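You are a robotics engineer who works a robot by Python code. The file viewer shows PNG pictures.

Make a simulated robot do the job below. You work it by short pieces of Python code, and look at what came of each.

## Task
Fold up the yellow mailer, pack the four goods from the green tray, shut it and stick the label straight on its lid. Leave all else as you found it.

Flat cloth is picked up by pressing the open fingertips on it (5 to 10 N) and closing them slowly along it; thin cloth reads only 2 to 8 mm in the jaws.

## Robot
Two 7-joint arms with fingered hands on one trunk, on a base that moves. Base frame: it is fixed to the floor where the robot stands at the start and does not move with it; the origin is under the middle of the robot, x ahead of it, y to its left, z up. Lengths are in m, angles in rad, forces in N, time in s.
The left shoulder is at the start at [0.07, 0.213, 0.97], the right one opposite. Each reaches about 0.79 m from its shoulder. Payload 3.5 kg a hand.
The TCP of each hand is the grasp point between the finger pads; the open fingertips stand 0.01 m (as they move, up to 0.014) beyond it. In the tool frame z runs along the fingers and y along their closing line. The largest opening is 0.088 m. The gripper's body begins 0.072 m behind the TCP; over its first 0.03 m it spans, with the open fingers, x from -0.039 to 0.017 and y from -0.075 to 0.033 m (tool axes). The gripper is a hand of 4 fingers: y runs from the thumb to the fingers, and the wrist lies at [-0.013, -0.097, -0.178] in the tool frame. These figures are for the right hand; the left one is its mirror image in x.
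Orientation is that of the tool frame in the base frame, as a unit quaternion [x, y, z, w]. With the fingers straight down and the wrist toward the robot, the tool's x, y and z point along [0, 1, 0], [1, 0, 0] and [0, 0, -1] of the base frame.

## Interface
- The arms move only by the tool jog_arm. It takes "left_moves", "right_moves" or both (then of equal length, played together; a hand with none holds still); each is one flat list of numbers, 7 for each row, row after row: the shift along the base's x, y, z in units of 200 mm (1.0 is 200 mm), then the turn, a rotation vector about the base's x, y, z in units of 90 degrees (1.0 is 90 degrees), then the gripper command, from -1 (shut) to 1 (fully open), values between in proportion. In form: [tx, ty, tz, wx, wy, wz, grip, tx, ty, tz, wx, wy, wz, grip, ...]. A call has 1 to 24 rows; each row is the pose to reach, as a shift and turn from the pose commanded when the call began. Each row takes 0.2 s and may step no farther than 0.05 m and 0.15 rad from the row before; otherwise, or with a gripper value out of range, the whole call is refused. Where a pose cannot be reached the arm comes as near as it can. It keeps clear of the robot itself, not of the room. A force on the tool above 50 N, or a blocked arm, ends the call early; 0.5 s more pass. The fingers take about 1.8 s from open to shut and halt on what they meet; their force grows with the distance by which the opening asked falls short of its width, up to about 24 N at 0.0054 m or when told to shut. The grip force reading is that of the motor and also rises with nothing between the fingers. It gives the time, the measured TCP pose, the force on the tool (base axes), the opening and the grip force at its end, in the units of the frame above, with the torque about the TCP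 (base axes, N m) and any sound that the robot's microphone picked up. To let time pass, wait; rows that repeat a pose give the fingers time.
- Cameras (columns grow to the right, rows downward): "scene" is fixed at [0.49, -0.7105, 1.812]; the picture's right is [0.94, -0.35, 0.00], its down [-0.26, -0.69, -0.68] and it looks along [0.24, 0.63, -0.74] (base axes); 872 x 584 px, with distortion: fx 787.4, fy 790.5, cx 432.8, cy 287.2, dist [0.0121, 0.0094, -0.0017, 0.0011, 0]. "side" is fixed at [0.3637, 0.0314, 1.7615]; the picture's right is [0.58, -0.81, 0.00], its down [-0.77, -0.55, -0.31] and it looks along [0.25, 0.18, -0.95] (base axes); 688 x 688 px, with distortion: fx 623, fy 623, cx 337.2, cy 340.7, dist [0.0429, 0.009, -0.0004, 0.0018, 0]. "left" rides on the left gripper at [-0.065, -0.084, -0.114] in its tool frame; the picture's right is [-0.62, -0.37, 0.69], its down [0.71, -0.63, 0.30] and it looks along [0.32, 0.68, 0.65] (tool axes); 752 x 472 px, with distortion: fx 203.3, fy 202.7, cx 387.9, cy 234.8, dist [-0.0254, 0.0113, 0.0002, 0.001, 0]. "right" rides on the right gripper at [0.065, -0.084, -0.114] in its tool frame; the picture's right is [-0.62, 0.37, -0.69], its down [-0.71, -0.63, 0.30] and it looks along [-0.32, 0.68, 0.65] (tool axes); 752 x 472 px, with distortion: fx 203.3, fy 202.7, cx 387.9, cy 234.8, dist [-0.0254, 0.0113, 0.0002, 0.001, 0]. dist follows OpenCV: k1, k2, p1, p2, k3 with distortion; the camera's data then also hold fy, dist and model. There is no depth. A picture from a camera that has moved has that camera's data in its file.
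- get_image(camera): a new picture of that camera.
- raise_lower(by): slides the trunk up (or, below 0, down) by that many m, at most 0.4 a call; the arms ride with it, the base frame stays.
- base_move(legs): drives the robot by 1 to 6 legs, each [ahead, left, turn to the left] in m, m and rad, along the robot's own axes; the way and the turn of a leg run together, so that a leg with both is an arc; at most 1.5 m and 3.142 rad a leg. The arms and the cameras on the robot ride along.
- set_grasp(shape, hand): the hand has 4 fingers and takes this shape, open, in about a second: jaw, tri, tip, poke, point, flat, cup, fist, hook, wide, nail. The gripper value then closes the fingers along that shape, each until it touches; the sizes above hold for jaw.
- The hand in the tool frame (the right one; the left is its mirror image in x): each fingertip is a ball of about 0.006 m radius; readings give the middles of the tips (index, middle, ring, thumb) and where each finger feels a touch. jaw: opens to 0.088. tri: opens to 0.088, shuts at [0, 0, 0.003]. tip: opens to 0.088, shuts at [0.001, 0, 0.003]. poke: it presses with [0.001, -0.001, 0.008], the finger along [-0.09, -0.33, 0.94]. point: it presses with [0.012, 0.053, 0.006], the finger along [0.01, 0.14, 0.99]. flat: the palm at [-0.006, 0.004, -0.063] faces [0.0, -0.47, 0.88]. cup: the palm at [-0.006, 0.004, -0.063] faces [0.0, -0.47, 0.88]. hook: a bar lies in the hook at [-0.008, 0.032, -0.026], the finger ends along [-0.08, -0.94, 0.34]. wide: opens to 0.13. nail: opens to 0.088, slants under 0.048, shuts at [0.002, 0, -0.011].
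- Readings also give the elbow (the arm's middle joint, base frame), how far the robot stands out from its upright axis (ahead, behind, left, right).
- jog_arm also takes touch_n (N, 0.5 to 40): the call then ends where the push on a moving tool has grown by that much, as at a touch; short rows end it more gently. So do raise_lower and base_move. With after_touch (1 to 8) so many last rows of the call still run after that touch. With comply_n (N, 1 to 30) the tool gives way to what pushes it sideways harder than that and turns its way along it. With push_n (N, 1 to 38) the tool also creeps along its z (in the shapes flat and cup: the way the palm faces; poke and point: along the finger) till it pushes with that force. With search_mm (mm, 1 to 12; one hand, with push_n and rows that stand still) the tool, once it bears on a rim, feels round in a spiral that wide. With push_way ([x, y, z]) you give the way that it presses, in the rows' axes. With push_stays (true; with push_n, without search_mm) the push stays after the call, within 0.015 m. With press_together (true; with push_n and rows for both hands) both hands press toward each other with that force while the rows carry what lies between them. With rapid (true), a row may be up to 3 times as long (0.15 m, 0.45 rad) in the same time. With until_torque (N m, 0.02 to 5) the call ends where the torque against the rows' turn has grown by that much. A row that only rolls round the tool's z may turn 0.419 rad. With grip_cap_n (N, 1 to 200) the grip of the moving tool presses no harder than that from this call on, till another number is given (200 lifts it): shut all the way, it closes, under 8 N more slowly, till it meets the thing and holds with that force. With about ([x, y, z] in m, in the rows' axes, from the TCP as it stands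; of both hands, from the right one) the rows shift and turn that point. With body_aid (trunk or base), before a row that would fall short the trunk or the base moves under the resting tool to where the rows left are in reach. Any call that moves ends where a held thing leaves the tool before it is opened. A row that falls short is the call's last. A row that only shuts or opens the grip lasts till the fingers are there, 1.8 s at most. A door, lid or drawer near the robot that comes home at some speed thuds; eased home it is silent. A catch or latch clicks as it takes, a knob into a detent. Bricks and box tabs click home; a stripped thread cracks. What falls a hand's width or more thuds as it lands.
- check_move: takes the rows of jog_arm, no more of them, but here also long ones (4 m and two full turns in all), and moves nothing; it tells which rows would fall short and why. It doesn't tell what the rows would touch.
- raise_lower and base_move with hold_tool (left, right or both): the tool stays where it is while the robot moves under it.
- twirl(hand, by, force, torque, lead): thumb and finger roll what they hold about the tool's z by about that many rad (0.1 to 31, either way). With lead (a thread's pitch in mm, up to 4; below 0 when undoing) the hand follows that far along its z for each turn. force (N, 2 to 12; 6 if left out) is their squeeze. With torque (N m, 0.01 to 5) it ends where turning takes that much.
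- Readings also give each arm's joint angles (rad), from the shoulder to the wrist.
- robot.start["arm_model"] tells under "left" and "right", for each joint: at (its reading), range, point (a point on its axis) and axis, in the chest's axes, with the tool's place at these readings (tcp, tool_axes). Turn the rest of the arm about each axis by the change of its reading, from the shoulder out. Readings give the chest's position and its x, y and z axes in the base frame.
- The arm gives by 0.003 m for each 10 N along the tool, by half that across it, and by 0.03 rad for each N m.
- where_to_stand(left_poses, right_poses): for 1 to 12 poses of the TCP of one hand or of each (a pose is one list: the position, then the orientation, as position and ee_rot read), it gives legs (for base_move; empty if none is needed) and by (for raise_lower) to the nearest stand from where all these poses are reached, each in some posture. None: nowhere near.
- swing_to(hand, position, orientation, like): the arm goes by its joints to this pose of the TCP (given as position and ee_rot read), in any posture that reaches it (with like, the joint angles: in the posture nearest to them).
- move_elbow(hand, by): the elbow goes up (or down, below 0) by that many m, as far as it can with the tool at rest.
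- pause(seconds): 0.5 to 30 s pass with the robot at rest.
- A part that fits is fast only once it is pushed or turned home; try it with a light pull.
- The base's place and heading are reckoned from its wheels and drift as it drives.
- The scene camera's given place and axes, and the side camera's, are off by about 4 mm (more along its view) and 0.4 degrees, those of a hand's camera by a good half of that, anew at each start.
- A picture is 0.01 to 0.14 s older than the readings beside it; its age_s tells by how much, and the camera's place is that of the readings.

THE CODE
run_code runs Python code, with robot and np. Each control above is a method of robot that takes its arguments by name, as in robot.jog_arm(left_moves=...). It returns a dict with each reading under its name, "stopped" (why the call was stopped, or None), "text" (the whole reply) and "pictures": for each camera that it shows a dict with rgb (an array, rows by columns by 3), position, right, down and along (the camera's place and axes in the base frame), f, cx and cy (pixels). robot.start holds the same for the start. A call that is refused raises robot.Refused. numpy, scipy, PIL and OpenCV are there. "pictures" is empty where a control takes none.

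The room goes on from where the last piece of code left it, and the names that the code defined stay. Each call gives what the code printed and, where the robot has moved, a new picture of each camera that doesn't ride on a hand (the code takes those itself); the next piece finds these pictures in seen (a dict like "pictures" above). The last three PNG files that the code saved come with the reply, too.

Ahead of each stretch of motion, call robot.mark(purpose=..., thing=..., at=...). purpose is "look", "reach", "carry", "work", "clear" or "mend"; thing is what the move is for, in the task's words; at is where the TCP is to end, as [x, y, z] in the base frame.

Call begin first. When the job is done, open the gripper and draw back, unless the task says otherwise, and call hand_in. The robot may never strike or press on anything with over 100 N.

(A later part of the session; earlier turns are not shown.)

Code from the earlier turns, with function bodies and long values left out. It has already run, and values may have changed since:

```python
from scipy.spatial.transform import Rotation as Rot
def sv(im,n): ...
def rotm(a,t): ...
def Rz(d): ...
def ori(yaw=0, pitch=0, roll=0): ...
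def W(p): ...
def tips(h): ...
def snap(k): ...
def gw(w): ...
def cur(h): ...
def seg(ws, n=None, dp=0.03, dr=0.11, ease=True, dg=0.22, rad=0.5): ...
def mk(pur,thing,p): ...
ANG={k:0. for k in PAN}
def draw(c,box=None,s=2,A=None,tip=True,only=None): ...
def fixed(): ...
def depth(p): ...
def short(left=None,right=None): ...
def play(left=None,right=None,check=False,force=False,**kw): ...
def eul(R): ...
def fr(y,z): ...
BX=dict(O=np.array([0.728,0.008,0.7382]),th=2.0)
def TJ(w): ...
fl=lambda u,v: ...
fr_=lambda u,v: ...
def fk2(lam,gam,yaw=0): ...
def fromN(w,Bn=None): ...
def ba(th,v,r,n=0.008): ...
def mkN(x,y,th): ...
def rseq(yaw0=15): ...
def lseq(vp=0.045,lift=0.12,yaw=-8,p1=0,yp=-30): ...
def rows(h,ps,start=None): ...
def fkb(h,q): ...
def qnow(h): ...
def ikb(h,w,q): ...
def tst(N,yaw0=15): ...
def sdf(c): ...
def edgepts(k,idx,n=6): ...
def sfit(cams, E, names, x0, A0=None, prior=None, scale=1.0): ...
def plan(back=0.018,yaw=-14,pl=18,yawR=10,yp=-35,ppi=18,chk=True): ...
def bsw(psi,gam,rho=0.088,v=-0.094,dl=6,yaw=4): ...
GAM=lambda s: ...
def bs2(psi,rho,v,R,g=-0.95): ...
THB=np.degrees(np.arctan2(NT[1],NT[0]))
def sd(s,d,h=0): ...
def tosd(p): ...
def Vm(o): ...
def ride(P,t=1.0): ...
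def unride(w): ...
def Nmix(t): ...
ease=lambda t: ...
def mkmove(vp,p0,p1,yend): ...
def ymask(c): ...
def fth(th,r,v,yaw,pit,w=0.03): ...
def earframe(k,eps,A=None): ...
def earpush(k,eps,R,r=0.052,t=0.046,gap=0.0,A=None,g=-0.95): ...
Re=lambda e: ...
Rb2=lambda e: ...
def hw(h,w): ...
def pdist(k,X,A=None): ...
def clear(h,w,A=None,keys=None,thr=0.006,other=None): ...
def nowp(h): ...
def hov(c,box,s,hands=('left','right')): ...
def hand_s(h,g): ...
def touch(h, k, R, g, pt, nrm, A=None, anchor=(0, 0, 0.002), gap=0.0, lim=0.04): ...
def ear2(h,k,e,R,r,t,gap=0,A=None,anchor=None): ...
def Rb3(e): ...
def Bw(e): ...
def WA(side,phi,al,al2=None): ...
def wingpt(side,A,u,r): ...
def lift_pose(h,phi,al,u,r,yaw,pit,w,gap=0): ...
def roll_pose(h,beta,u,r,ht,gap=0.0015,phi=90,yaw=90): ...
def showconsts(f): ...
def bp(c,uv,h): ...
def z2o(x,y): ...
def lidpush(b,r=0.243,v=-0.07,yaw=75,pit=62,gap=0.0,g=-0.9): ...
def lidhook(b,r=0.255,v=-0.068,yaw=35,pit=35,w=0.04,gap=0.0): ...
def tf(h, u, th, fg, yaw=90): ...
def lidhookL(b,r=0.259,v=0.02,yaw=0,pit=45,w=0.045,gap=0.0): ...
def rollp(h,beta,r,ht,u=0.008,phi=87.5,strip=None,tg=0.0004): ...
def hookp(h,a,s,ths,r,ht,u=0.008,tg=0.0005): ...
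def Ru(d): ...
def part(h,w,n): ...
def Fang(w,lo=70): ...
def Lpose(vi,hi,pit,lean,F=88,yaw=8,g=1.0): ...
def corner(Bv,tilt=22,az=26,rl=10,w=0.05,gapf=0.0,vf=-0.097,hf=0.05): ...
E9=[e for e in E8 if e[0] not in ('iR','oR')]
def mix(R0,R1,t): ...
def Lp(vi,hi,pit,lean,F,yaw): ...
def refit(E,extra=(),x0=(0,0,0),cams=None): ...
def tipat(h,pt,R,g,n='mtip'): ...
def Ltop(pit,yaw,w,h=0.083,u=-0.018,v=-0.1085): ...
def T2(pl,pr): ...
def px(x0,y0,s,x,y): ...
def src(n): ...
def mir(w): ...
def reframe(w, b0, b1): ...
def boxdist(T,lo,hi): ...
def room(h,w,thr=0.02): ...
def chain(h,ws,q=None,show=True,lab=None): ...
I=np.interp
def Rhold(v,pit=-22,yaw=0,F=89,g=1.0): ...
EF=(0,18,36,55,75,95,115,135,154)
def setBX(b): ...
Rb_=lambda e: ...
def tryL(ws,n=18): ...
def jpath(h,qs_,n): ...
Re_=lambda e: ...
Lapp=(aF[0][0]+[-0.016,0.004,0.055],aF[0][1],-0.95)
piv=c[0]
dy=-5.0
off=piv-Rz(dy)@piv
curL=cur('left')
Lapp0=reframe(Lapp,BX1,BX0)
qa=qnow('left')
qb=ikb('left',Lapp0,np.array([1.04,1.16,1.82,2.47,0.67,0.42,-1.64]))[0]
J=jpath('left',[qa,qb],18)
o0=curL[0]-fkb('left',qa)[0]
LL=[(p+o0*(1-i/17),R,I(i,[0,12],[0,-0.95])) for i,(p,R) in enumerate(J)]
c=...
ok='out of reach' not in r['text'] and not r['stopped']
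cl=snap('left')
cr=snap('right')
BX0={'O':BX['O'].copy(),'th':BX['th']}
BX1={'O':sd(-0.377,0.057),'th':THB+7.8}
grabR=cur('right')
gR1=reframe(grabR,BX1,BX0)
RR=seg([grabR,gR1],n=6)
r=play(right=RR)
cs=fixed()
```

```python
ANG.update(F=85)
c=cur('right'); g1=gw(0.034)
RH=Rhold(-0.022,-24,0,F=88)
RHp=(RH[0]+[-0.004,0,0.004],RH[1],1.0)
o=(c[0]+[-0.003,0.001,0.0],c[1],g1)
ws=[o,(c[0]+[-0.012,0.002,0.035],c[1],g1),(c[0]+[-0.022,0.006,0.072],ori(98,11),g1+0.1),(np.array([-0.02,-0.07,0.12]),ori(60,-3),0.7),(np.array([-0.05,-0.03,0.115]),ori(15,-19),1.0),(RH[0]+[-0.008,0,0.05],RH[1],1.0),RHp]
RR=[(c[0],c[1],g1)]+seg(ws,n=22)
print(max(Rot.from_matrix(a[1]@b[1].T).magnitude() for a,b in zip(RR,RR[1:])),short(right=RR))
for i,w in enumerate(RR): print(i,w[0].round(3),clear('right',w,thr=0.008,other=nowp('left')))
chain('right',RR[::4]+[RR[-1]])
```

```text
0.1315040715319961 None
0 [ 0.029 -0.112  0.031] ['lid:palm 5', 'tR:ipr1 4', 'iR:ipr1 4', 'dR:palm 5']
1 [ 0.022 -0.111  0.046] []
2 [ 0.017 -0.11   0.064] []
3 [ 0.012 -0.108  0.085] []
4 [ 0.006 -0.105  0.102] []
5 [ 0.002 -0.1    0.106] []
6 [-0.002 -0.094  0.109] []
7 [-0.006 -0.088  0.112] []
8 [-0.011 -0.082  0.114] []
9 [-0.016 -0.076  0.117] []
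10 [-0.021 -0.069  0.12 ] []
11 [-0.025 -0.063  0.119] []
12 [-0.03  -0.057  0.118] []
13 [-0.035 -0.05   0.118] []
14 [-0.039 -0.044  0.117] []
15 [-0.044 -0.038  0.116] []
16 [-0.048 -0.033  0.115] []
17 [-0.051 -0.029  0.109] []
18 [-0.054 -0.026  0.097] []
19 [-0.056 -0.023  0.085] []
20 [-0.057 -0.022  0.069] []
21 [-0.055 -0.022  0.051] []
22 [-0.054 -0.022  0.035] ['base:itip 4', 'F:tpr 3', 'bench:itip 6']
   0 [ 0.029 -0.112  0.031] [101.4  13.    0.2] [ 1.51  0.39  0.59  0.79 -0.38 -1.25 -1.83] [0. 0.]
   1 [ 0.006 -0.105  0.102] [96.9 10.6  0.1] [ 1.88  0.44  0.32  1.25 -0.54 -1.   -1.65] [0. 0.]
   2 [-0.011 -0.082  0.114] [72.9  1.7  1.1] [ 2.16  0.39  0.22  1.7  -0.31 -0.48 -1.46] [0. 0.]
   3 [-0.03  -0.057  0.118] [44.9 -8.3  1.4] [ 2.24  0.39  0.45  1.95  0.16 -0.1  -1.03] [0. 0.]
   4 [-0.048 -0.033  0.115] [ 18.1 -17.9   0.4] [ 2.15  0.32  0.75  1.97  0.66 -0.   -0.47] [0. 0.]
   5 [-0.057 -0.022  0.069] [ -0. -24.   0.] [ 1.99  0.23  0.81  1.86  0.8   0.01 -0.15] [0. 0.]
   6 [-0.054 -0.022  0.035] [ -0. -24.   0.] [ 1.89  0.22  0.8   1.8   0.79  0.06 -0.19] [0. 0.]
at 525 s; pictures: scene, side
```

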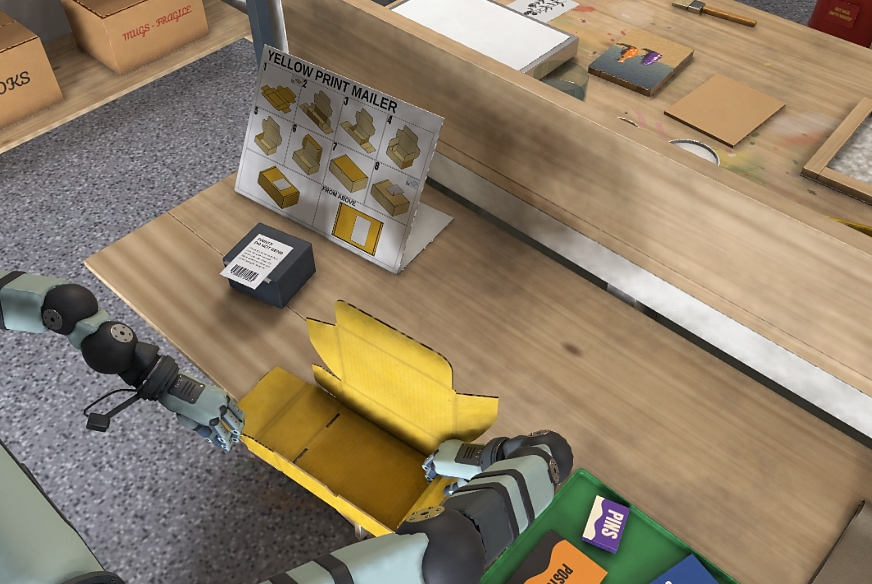

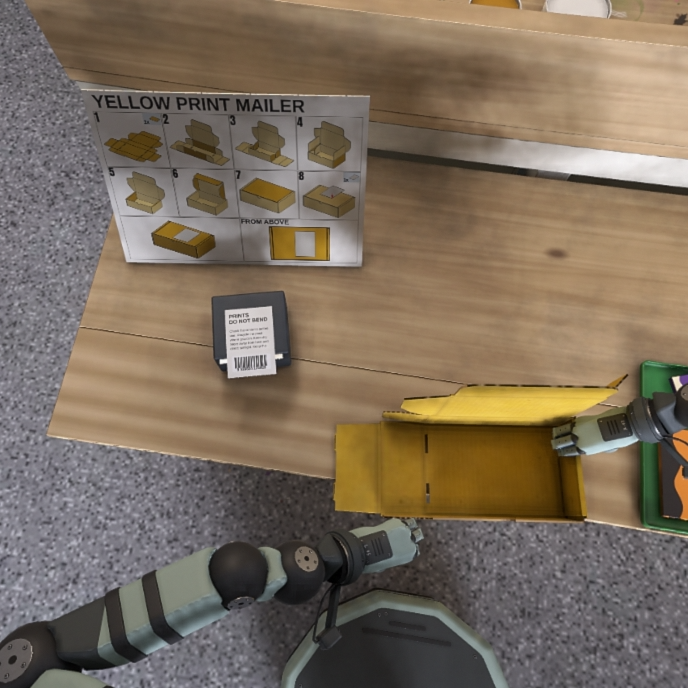

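```python
aF=[ear2('left','eFL',e,Re_(e),0.052,0.046,A={'F':88}) for e in EF]
sF=(aF[0][0]+[-0.014,0.002,0.002],aF[0][1],-0.95)
cL=cur('left'); print(cL[0],sF[0])
LL=[cL]*13+seg([cL,(sF[0]+[-0.003,0,0.025],sF[1],-0.95),sF],n=10)
print([clear('left',w,thr=0.006) for w in LL[13:]])
mk('reach','base and front wall of the mailer',RHp[0])
r=play(left=LL,right=RR)
cs=fixed(); x=refit(E9,('B',),(0,0,0))
print(tips('right'),tips('left'))
sv(draw(cs['side'],(300,330,688,600),2.6),'a.png')
cl=snap('left'); cr=snap('right'); sv(draw(cl,None,1.5),'b.png'); sv(draw(cr,None,1.5),'c.png')
```

```text
[-0.121  0.163  0.1  ] [-0.125  0.164  0.049]
[[], [], [], [], [], [], [], [], [], []]
t 531.4 stopped: None
  l box [-0.125  0.163  0.051] F [-0.5 -0.2  0.4] w 0.001 gf 0.0 q [0.635, 1.154, 2.0, 2.297, 0.503, 0.232, -2.091]
  r box [-0.054 -0.02   0.037] F [-1.7  0.1  8.6] w 0.0808 gf 0.1 q [1.855, 0.269, 0.874, 1.803, 0.857, 0.082, -0.232]
  | right_touch: [-, -, -, [0.0007, -0.0432, -0.0127]]
{'x': -1.2, 'y': 1.6, 'yaw': 1.0, 'B': 94.7} inl 0.57
box now {'O': array([ 0.612, -0.112,  0.738]), 'th': np.float64(36.03287104573164)}
[[-0.01  -0.016  0.014]
 [-0.009 -0.031  0.013]
 [-0.008 -0.046  0.015]
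 [-0.1   -0.02   0.057]] [[-0.124  0.155  0.049]
 [-0.11   0.158  0.05 ]
 [-0.097  0.162  0.053]
 [-0.123  0.17   0.046]]
at 532 s; pictures: scene, side, a.png, b.png, c.png
```

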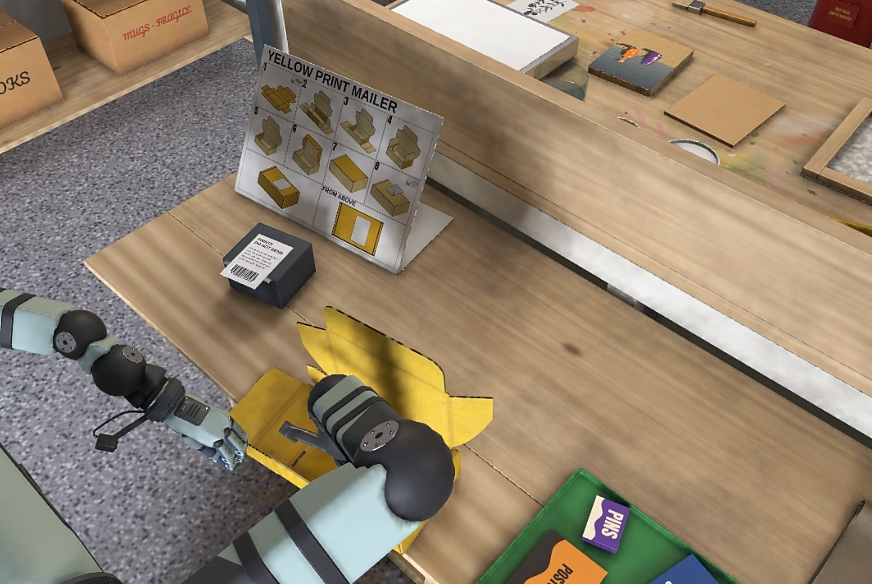

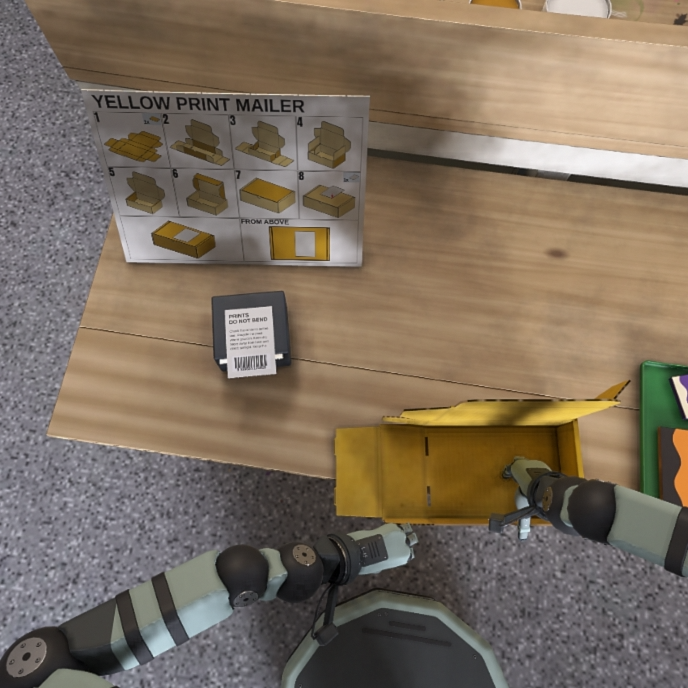

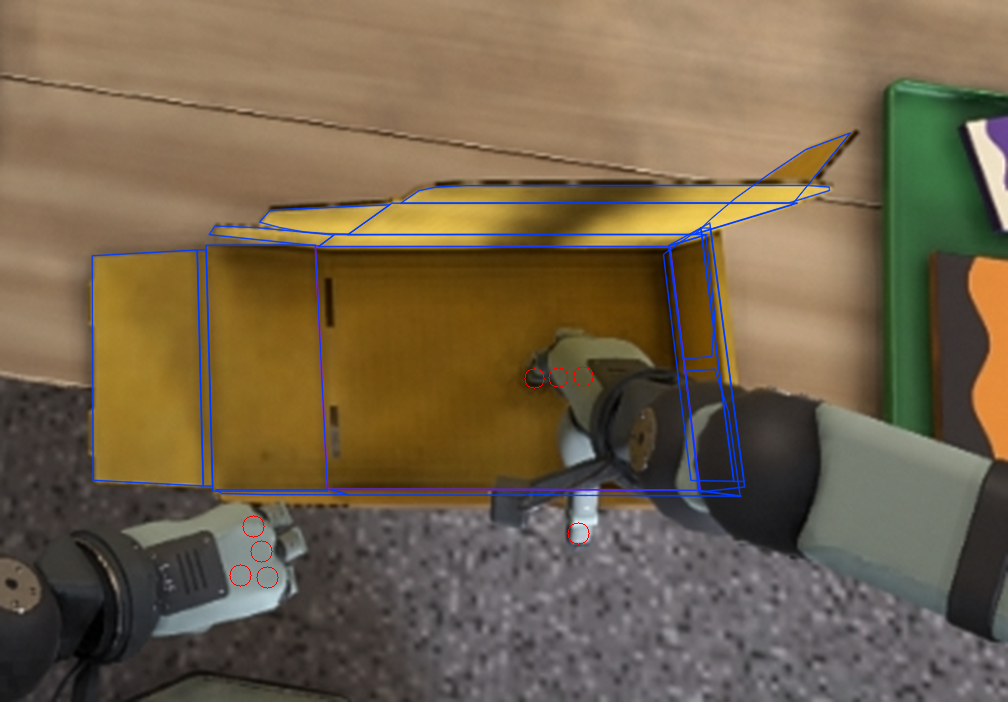

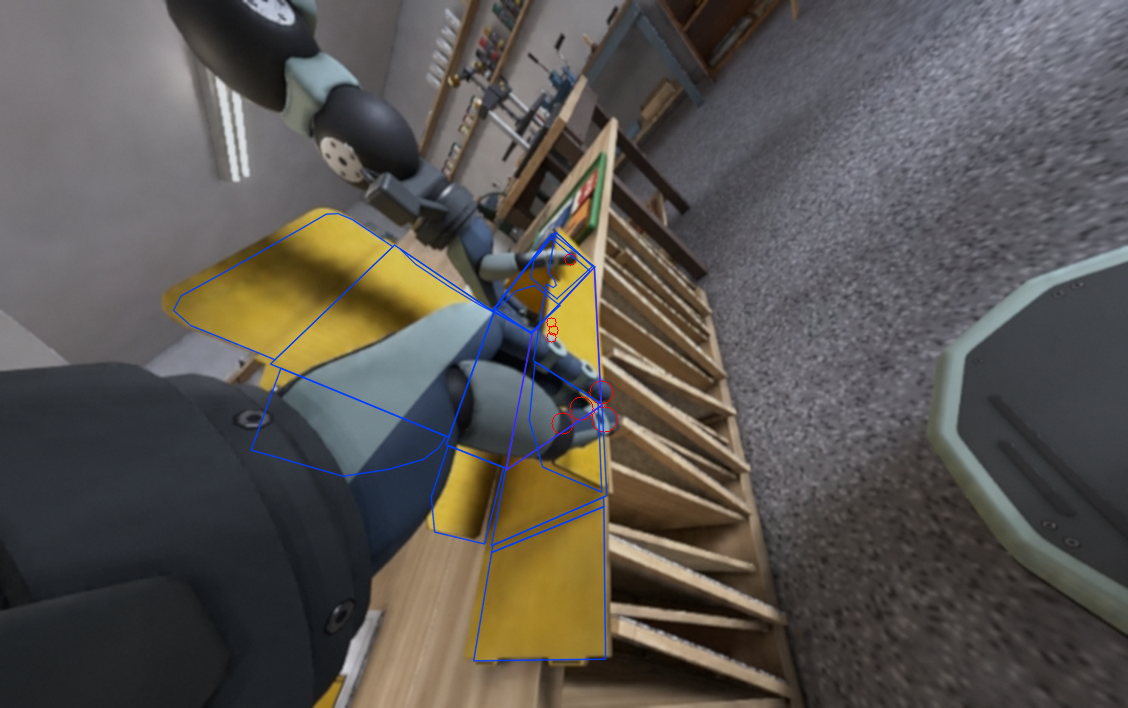

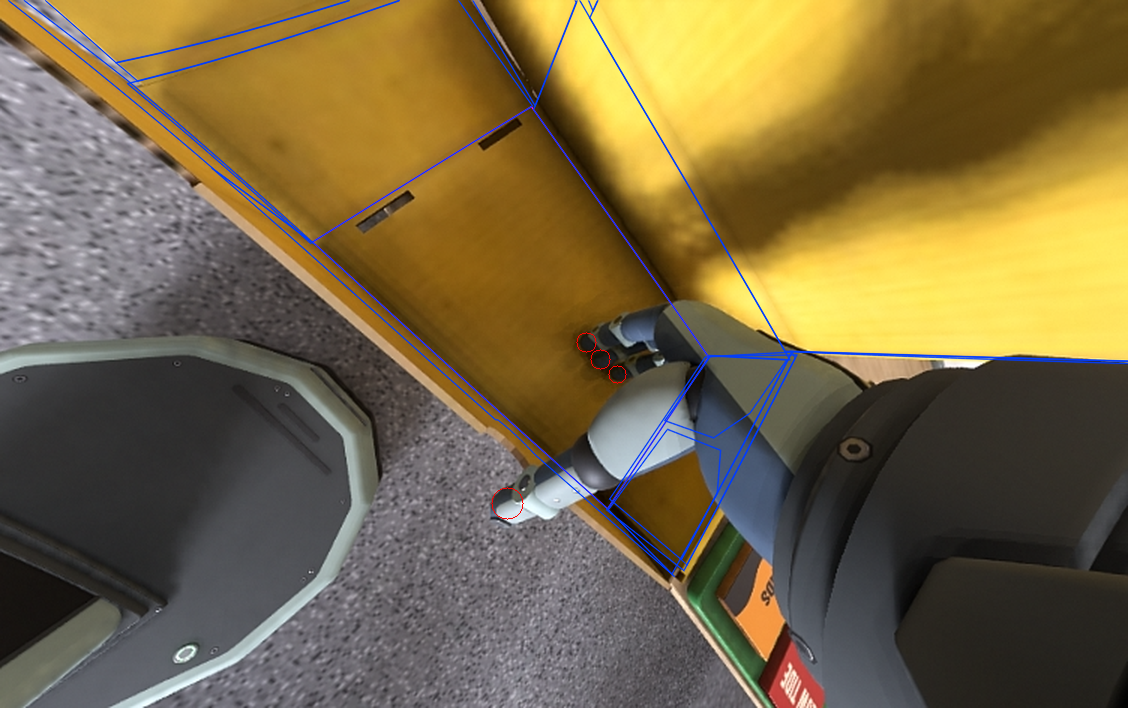

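```python
setBX({'O':sd(-0.378,0.056),'th':THB+8.4}); ANG.update(B=88)
c=cur('right'); tm=tips('right')[1]; print(c[0],tm)
def about(w,pt,Rr,d=(0,0,0),g=None): return (np.array(pt)+Rr@(w[0]-pt)+d,Rr@w[1],w[2] if g is None else g)
cmd=(c[0]+[0,0,-0.003],c[1],1.0)
Ry=lambda a: rotm([0,1,0],np.radians(a))
RR=[about(c,tm,Ry(a),d) for a,d in[(2.5,(-0.001,0,-0.002)),(5,(-0.0015,0,-0.003)),(6.5,(-0.001,0,-0.005)),(6.5,(0,0,-0.0065))]]
print(eul(RR[-1][1]),part('right',RR[-1],'ttip'))
mk('mend','base of the mailer: press it flat on the bench',RR[-1][0])
r=play(right=RR,start={'right':cmd})
print(tips('right'))
cs=fixed(); x=refit(E9,('B',),(0,0,0))
cl=snap('left'); cr=snap('right'); sv(draw(cl,None,1.5),'b.png'); sv(draw(cr,None,1.5),'c.png')
```

```text
[-0.054 -0.02   0.037] [-0.01  -0.029  0.013]
[  0.3 -30.8   0.3] [-0.095 -0.021  0.059]
t 532.9 stopped: None
  l box [-0.124  0.164  0.051] F [ 0.1 -0.2 -0.5] w 0.001 gf 0.0 q [0.634, 1.155, 1.998, 2.299, 0.501, 0.232, -2.093]
  r box [-0.049 -0.02   0.037] F [ 0.1 -0.6  2.3] w 0.0794 gf 0.0 q [1.841, 0.23, 0.873, 1.681, 0.88, -0.084, -0.286]
  | right_touch: [-, [-0.0073, 0.0502, 0.0097], -, -]
[[-0.008 -0.015  0.01 ]
 [-0.009 -0.031  0.01 ]
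 [-0.006 -0.045  0.012]
 [-0.091 -0.021  0.059]]
{'x': 9.7, 'y': 2.4, 'yaw': 4.2, 'B': 91.1} inl 0.72
box now {'O': array([ 0.62 , -0.106,  0.738]), 'th': np.float64(39.390246209511204)}
at 537 s; pictures: scene, side, b.png, c.png
```

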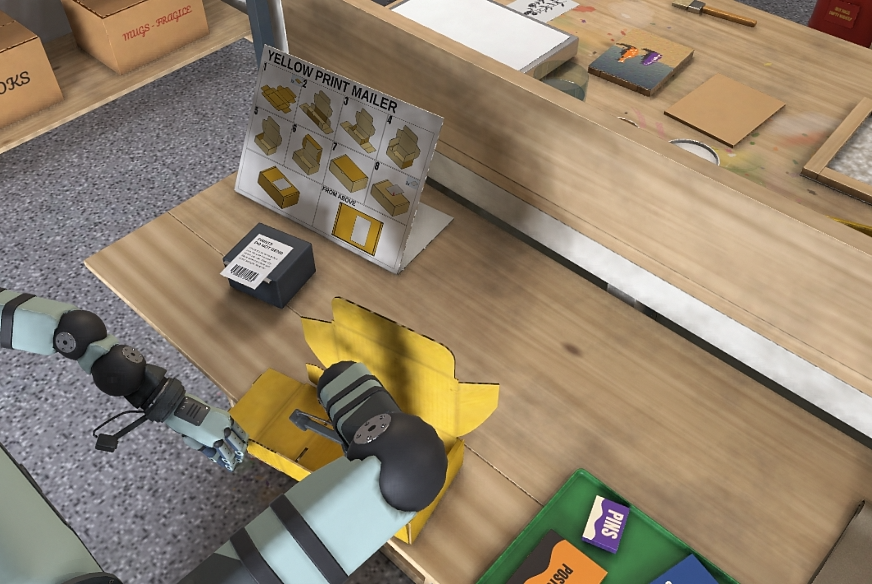

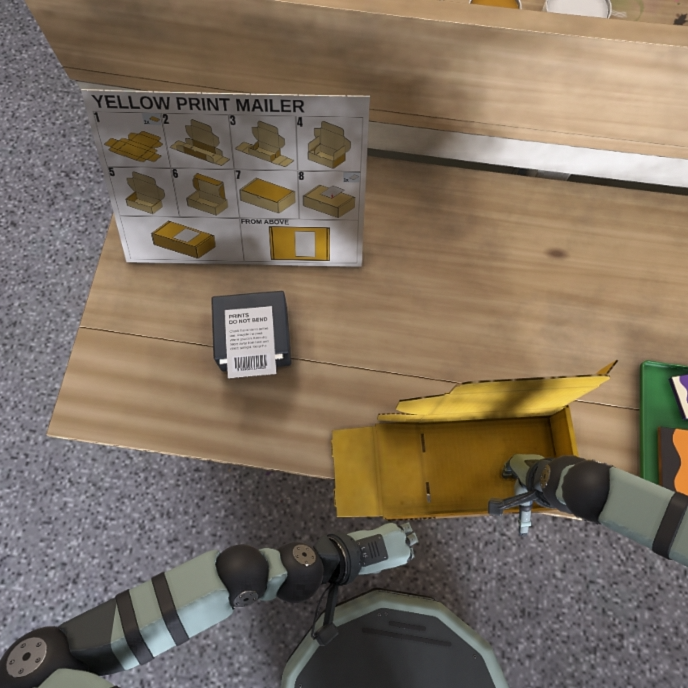

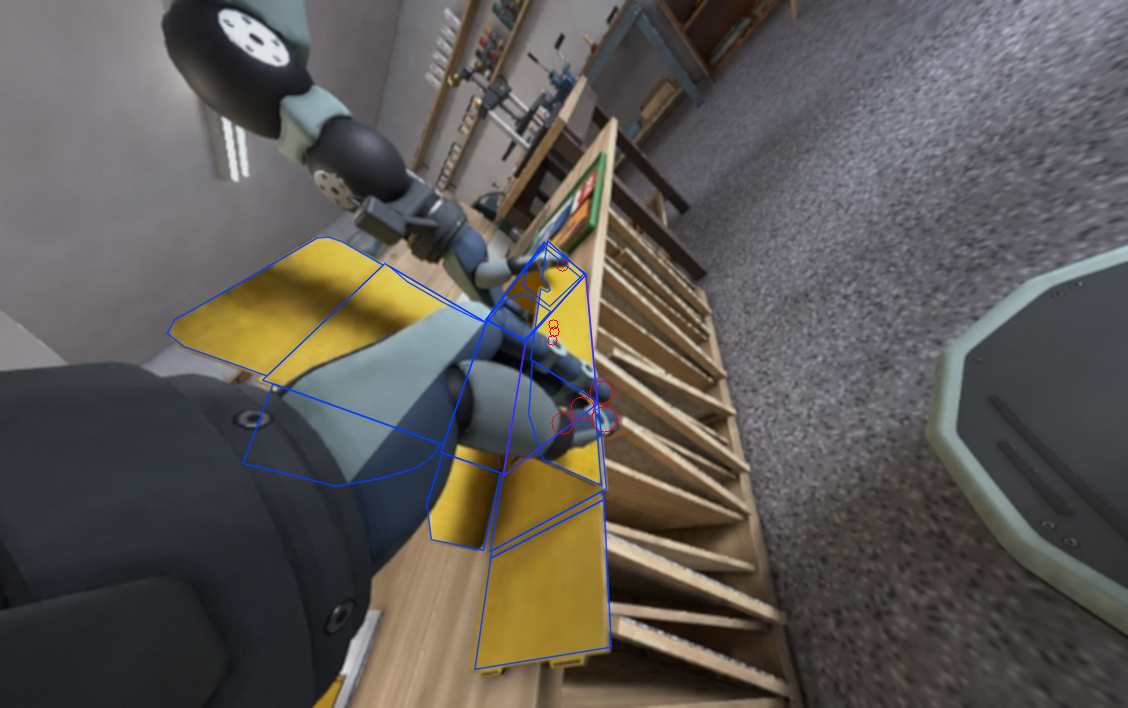

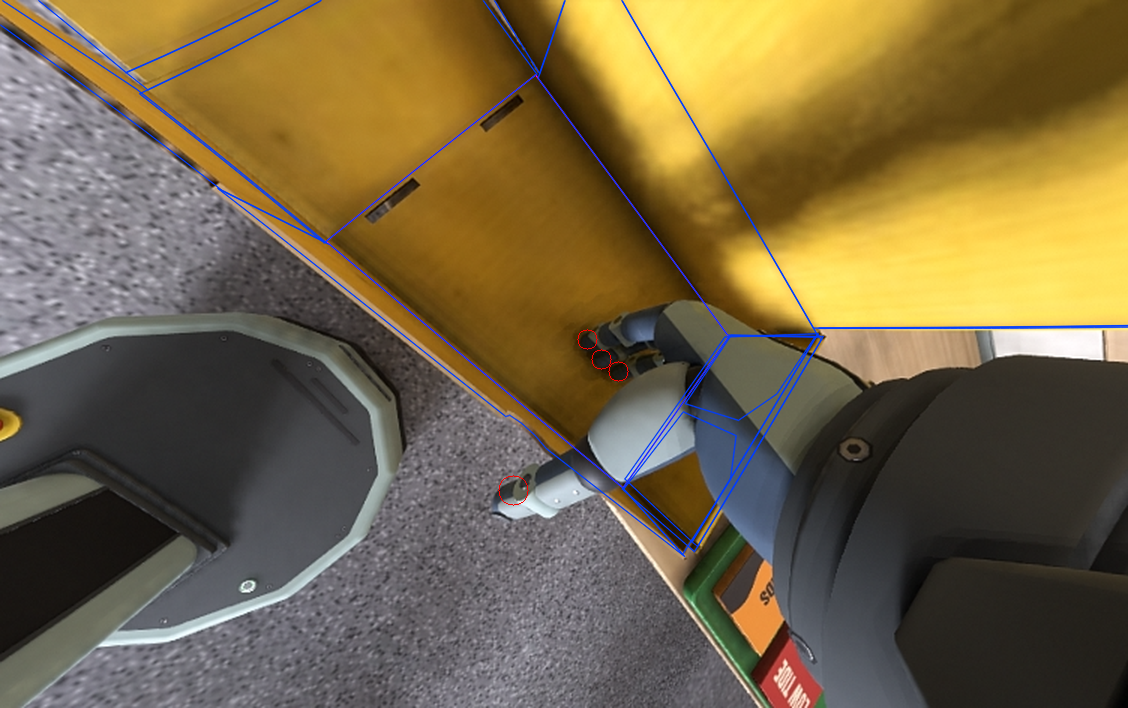

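```python
ANG.update(F=86,B=91)
c=cur('right'); tp=tips('right'); print(tp, eul(c[1]))
du=-0.0875-tp[3][0]; print(du)
w1=(c[0]+[du*0.5,0,0.003],Rz(2)@c[1],1.0); w2=(c[0]+[du,0,0.002],Rz(3.5)@c[1],1.0); w3=(c[0]+[du,0,0.0],Rz(3.5)@c[1],1.0)
mk('reach','base and front wall of the mailer',w3[0])
r=play(right=[(c[0]+[0.002,0,0.003],c[1],1.0),w1,w2,w3],show=False)
r=play(right=[cur('right')]*6,push_n=24,push_way=[0,0,-1],push_stays=True)
cs=fixed(); x=refit(E9,('B',),(0,0,0)); print(tips('right'), tosd(BX['O']),BX['th']-THB)
cl=snap('left'); cr=snap('right'); sv(draw(cl,None,1.5),'b.png'); sv(draw(cr,None,1.5),'c.png')
```

```text
[[-0.019 -0.016  0.01 ]
 [-0.021 -0.032  0.01 ]
 [-0.019 -0.046  0.012]
 [-0.102 -0.016  0.059]] [ -3.9 -30.4  -0. ]
0.014288737926579254
t 542.5 stopped: None
  l box [-0.123  0.171  0.051] F [ 0.4 -0.2  0.7] w 0.001 gf 0.1 q [0.635, 1.152, 1.998, 2.292, 0.504, 0.229, -2.093]
  r box [-0.045 -0.019  0.036] F [-3.1 -1.9 23.6] w 0.0769 gf 0.1 q [1.829, 0.194, 0.852, 1.595, 0.852, -0.113, -0.372]
  | left_mean force: [0.33, -0.14, -0.1]
  | right_mean force: [-1.33, -3.19, 19.92]
  | right_still pressing with: 24
  | right_touch: [-, [-0.0067, 0.0475, 0.0106], -, [0.001, -0.0449, -0.0142]]
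{'x': 2.5, 'y': 0.1, 'yaw': 0.5, 'B': 91.1} inl 0.72
box now {'O': array([ 0.622, -0.104,  0.738]), 'th': np.float64(39.86081945428605)}
[[-0.008 -0.014  0.01 ]
 [-0.009 -0.029  0.01 ]
 [-0.005 -0.043  0.011]
 [-0.091 -0.018  0.059]] [-0.374  0.068  0.   ] 13.04294487181889
at 546 s; pictures: scene, side, b.png, c.png
```

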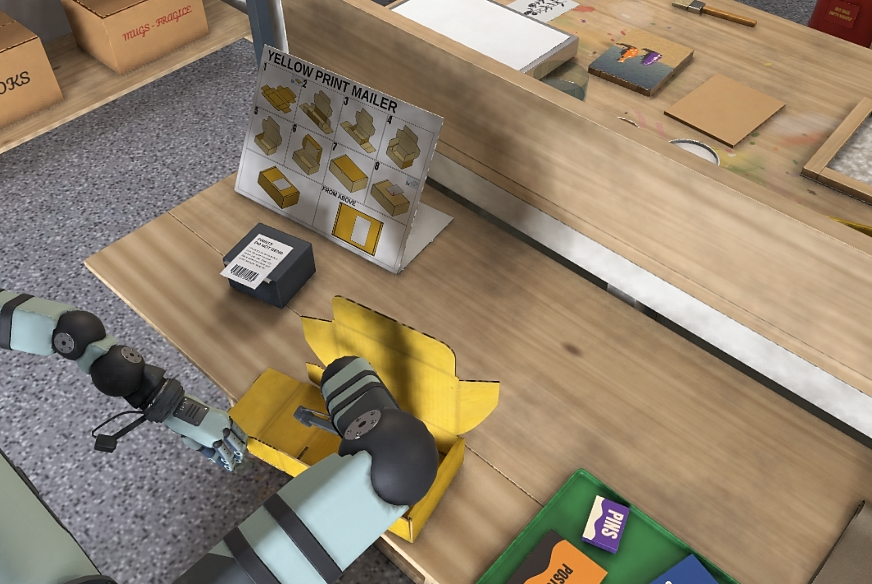

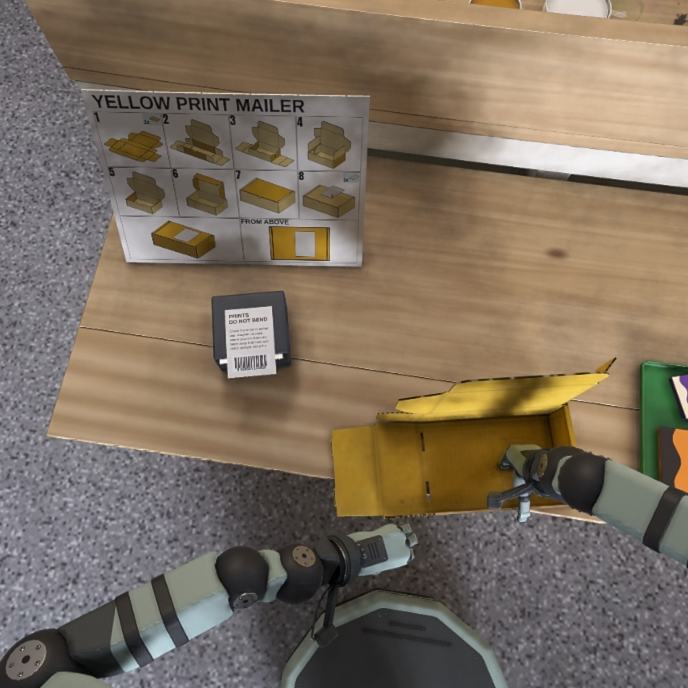

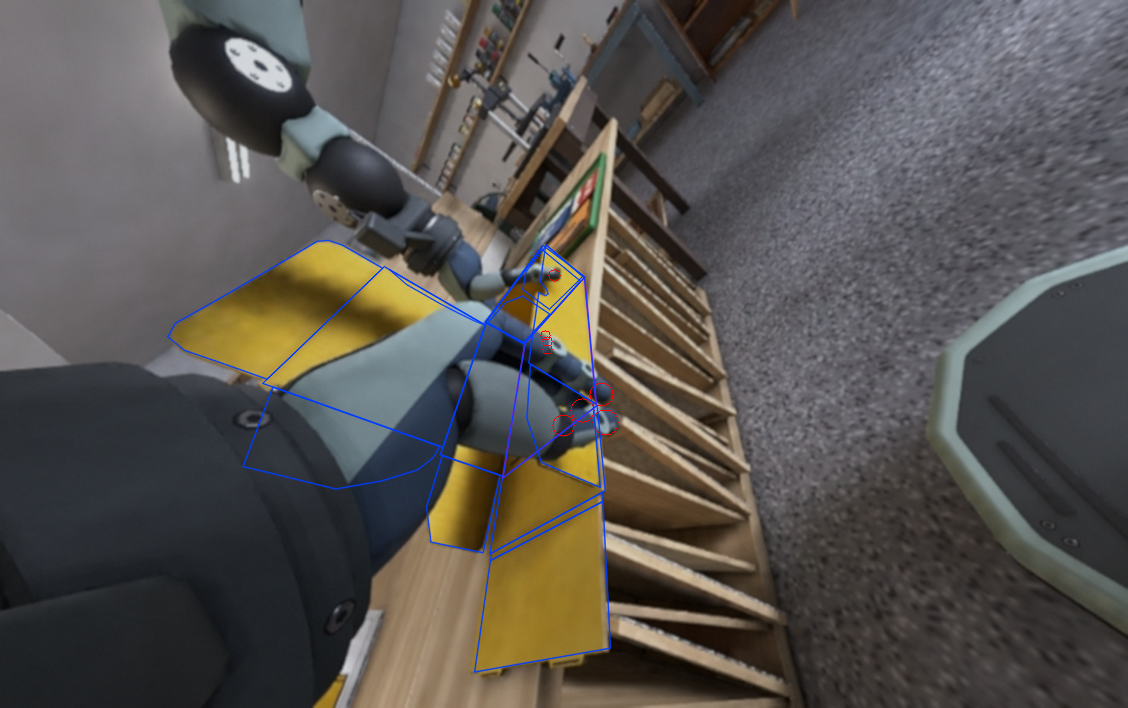

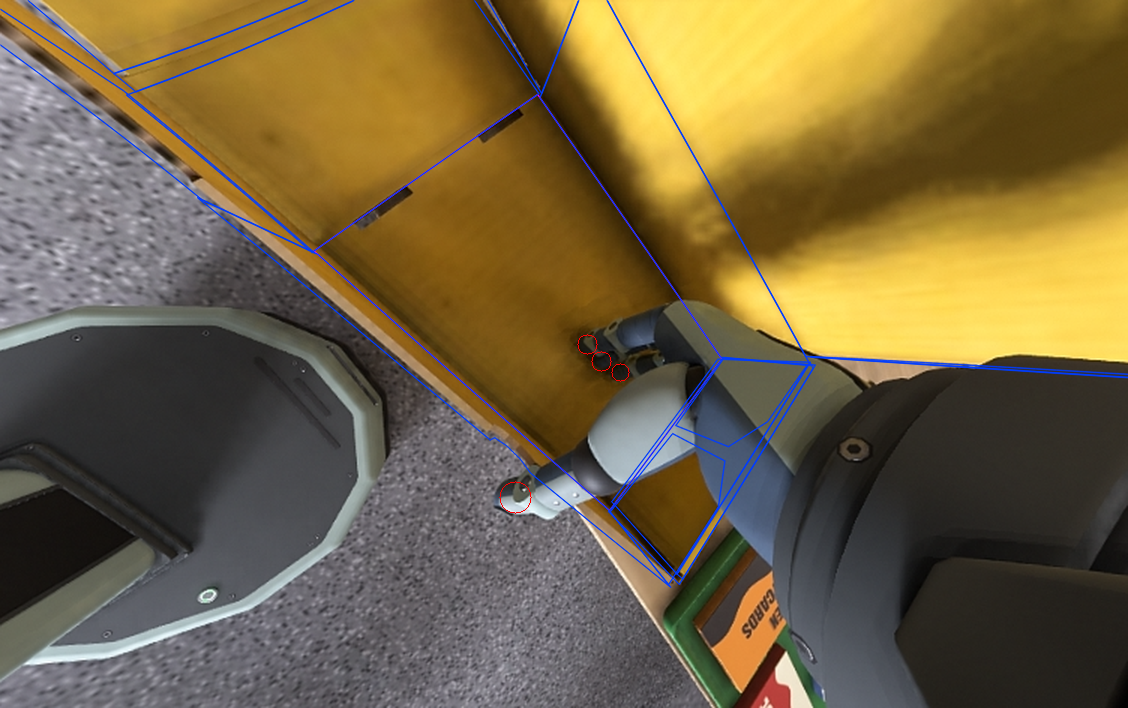

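```python
ANG.update(F=89)
aF=[ear2('left','eFL',e,Re_(e),0.052,0.046) for e in EF]
RHn=nowp('right')
print([clear('left',w,{'eFL':e},thr=0.006,other=RHn) for e,w in zip(EF,aF)])
LL=seg([cur('left')]+aF,n=17)
mk('work','front left ear of the mailer',aF[-1][0])
r=play(left=LL+[LL[-1]]*2)
cs=fixed(); ANG.update(eFL=150); x=refit(E9,('B',),(0,0,0))
sv(draw(cs['side'],(300,330,688,600),2.6),'a.png')
cl=snap('left'); cr=snap('right'); sv(draw(cl,None,1.5),'b.png'); sv(draw(cr,None,1.5),'c.png')
```

```text
[['eFL:rmid 0'], ['eFL:rmid 0'], ['eFL:rdip 0'], ['eFL:mmid 0'], ['eFL:mdip 0'], ['eFL:mdip 0'], ['eFL:idip 0'], ['eFL:idip 0'], ['eFL:idip 0']]
t 551.9 stopped: None
  l box [-0.038  0.076  0.048] F [-0.2  0.3  0.4] w 0.0013 gf 0.1 q [0.885, 0.709, 1.99, 1.843, 0.75, 0.187, -2.061]
  r box [-0.049 -0.019  0.035] F [-8.1  0.4 24.1] w 0.0756 gf 0.0 q [1.833, 0.195, 0.852, 1.606, 0.852, -0.106, -0.367]
  | left_mean force: [0.19, 0.61, 0.34]
  | left_touch: [[-0.0124, 0.0154, -0.0071], -, -, -]
  | right_mean force: [-5.47, -5.09, 23.75]
  | right_still pressing with: 24
  | right_touch: [-, [-0.0075, 0.0502, 0.0089], -, [0.0015, -0.0417, -0.0152]]
{'x': 1.8, 'y': -0.6, 'yaw': -0.4, 'B': 91.1} inl 0.69
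box now {'O': array([ 0.624, -0.103,  0.738]), 'th': np.float64(39.4792427126451)}
at 556 s; pictures: scene, side, a.png, b.png, c.png
```

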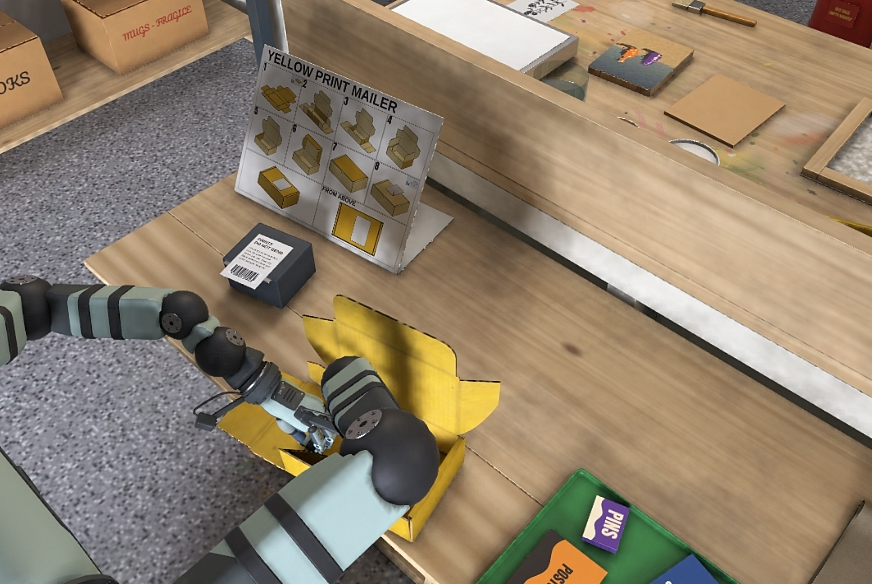

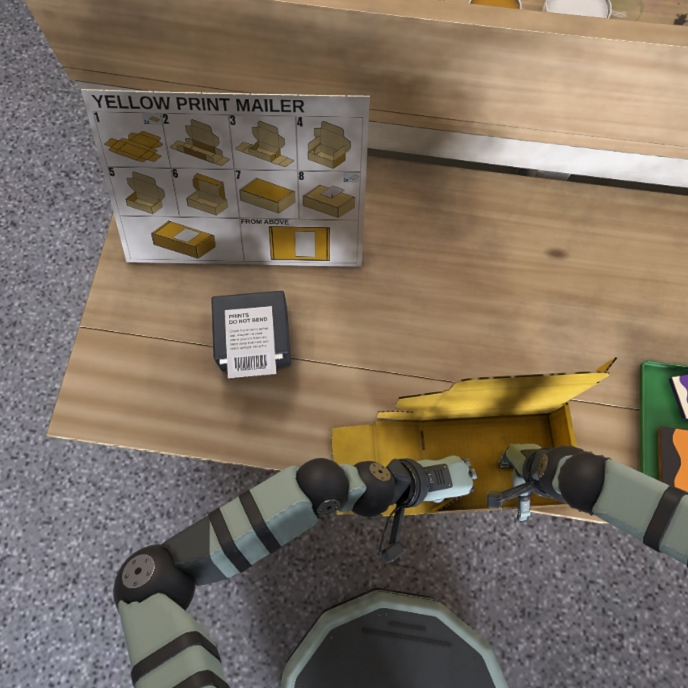

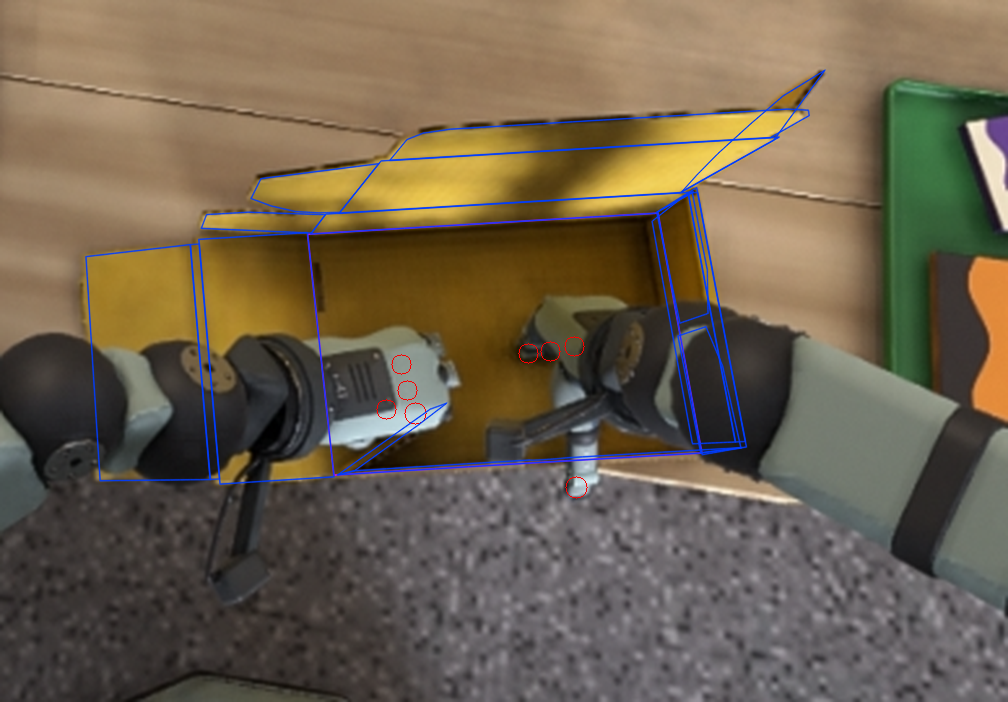

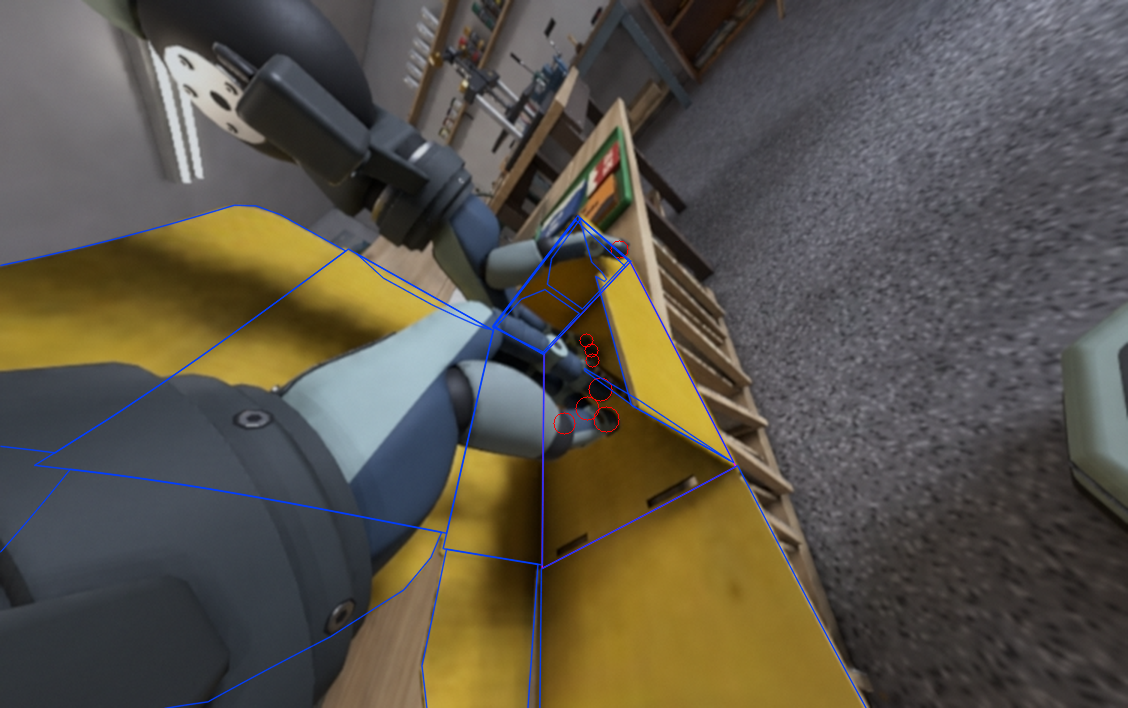

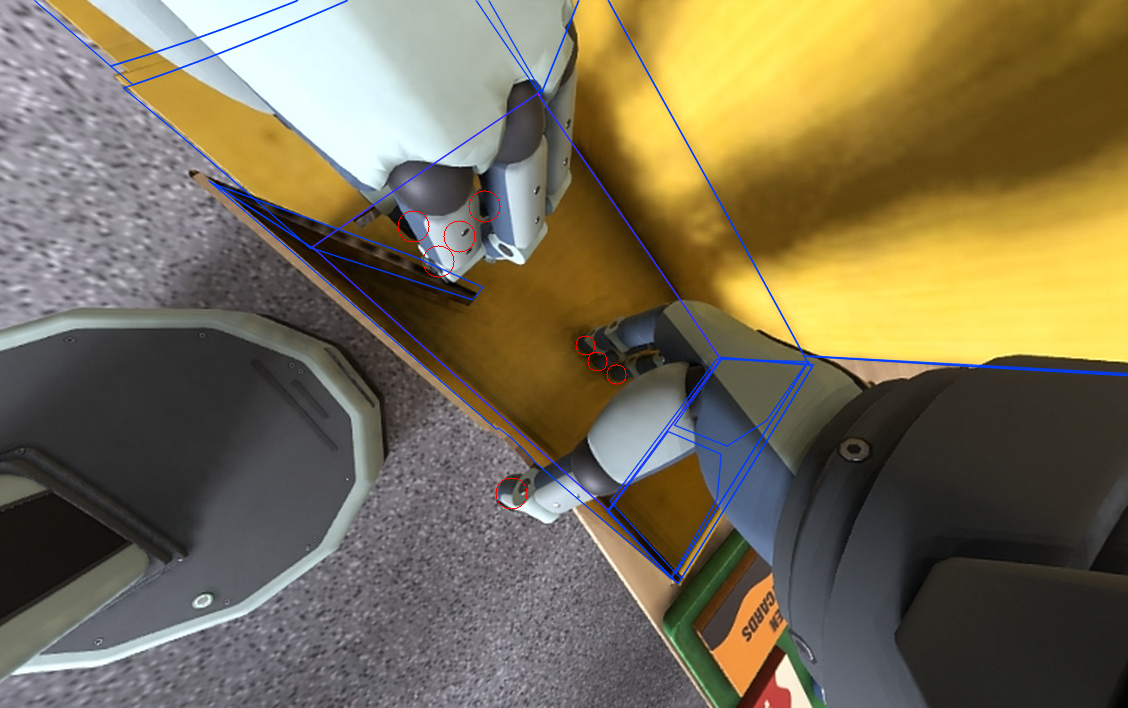

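```python
ANG.update(eFL=90,eBL=-6,F=88)
EB=(-6,10,25,40,58,78,100,120,137,153)
aB=[ear2('left','eBL',e,Rb_(e),I(e,[0,60,100],[0.055,0.054,0.05]),I(e,[0,35,90],[0.032,0.032,0.04]),anchor=np.array([I(e,[30,90],[.003,-.007]),I(e,[30,90],[.0,.002]),.003])) for e in EB]
sB=(aB[0][0]+[0.011,0.003,0.001],aB[0][1],-0.95)
c=cur('left')
ws=[c,(np.array([-0.024,0.105,0.052]),ori(-80,17),-0.95),(np.array([-0.005,0.155,0.054]),ori(-78,22),-0.95),(np.array([0.04,0.205,0.052]),ori(-74,27),-0.95),(np.array([0.098,0.208,0.045]),ori(-72,29),-0.95),sB]
L1=seg(ws,n=12); L2=seg([sB]+aB,n=18)
for w in L1: print(w[0].round(3),clear('left',w,{'eFL':80},thr=0.012,keys=['eBL','dL','lid','oL','iL','B'],other=RHn),room('left',w,0.04))
for e,w in zip(EB,aB): print('B',e,w[0].round(3),clear('left',w,{'eBL':e,'eFL':92},thr=0.012,other=RHn),room('left',w,0.04))
print(short(left=(L1+L2)[::2]))
```

```text
[-0.034  0.087  0.049] [] []
[-0.026  0.102  0.051] [] []
[-0.018  0.121  0.053] [] []
[-0.01   0.143  0.053] [] []
[0.004 0.164 0.054] [] []
[0.022 0.185 0.053] [] []
[0.041 0.202 0.052] [] []
[0.065 0.206 0.049] ['eBL:mdip 11'] []
[0.088 0.206 0.046] ['eBL:idip 10'] []
[0.099 0.196 0.043] ['eBL:idip 10'] []
[0.103 0.181 0.039] [] []
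[0.105 0.169 0.037] ['eBL:tip 11'] []
B -6 [0.094 0.166 0.036] ['eBL:tip 0'] []
B 10 [0.075 0.168 0.035] ['eBL:idip -0'] []
B 25 [0.063 0.166 0.035] ['eBL:idip 0'] []
B 40 [0.05  0.163 0.036] ['eBL:idip 0'] []
B 58 [0.035 0.156 0.038] ['eBL:idip 0'] []
B 78 [0.021 0.141 0.04 ] ['eBL:idip 0'] []
B 100 [0.013 0.124 0.042] ['eFL:idip 9', 'eBL:mmid 0'] []
B 120 [0.011 0.107 0.042] ['eFL:ttip 7', 'eBL:rmid 0'] []
B 137 [0.012 0.093 0.042] ['eFL:tip 4', 'eBL:rmid 0'] []
B 153 [0.017 0.08  0.042] ['eFL:tpr 7', 'eBL:rmid -0'] []
None
at 558 s; pictures: scene, side
```

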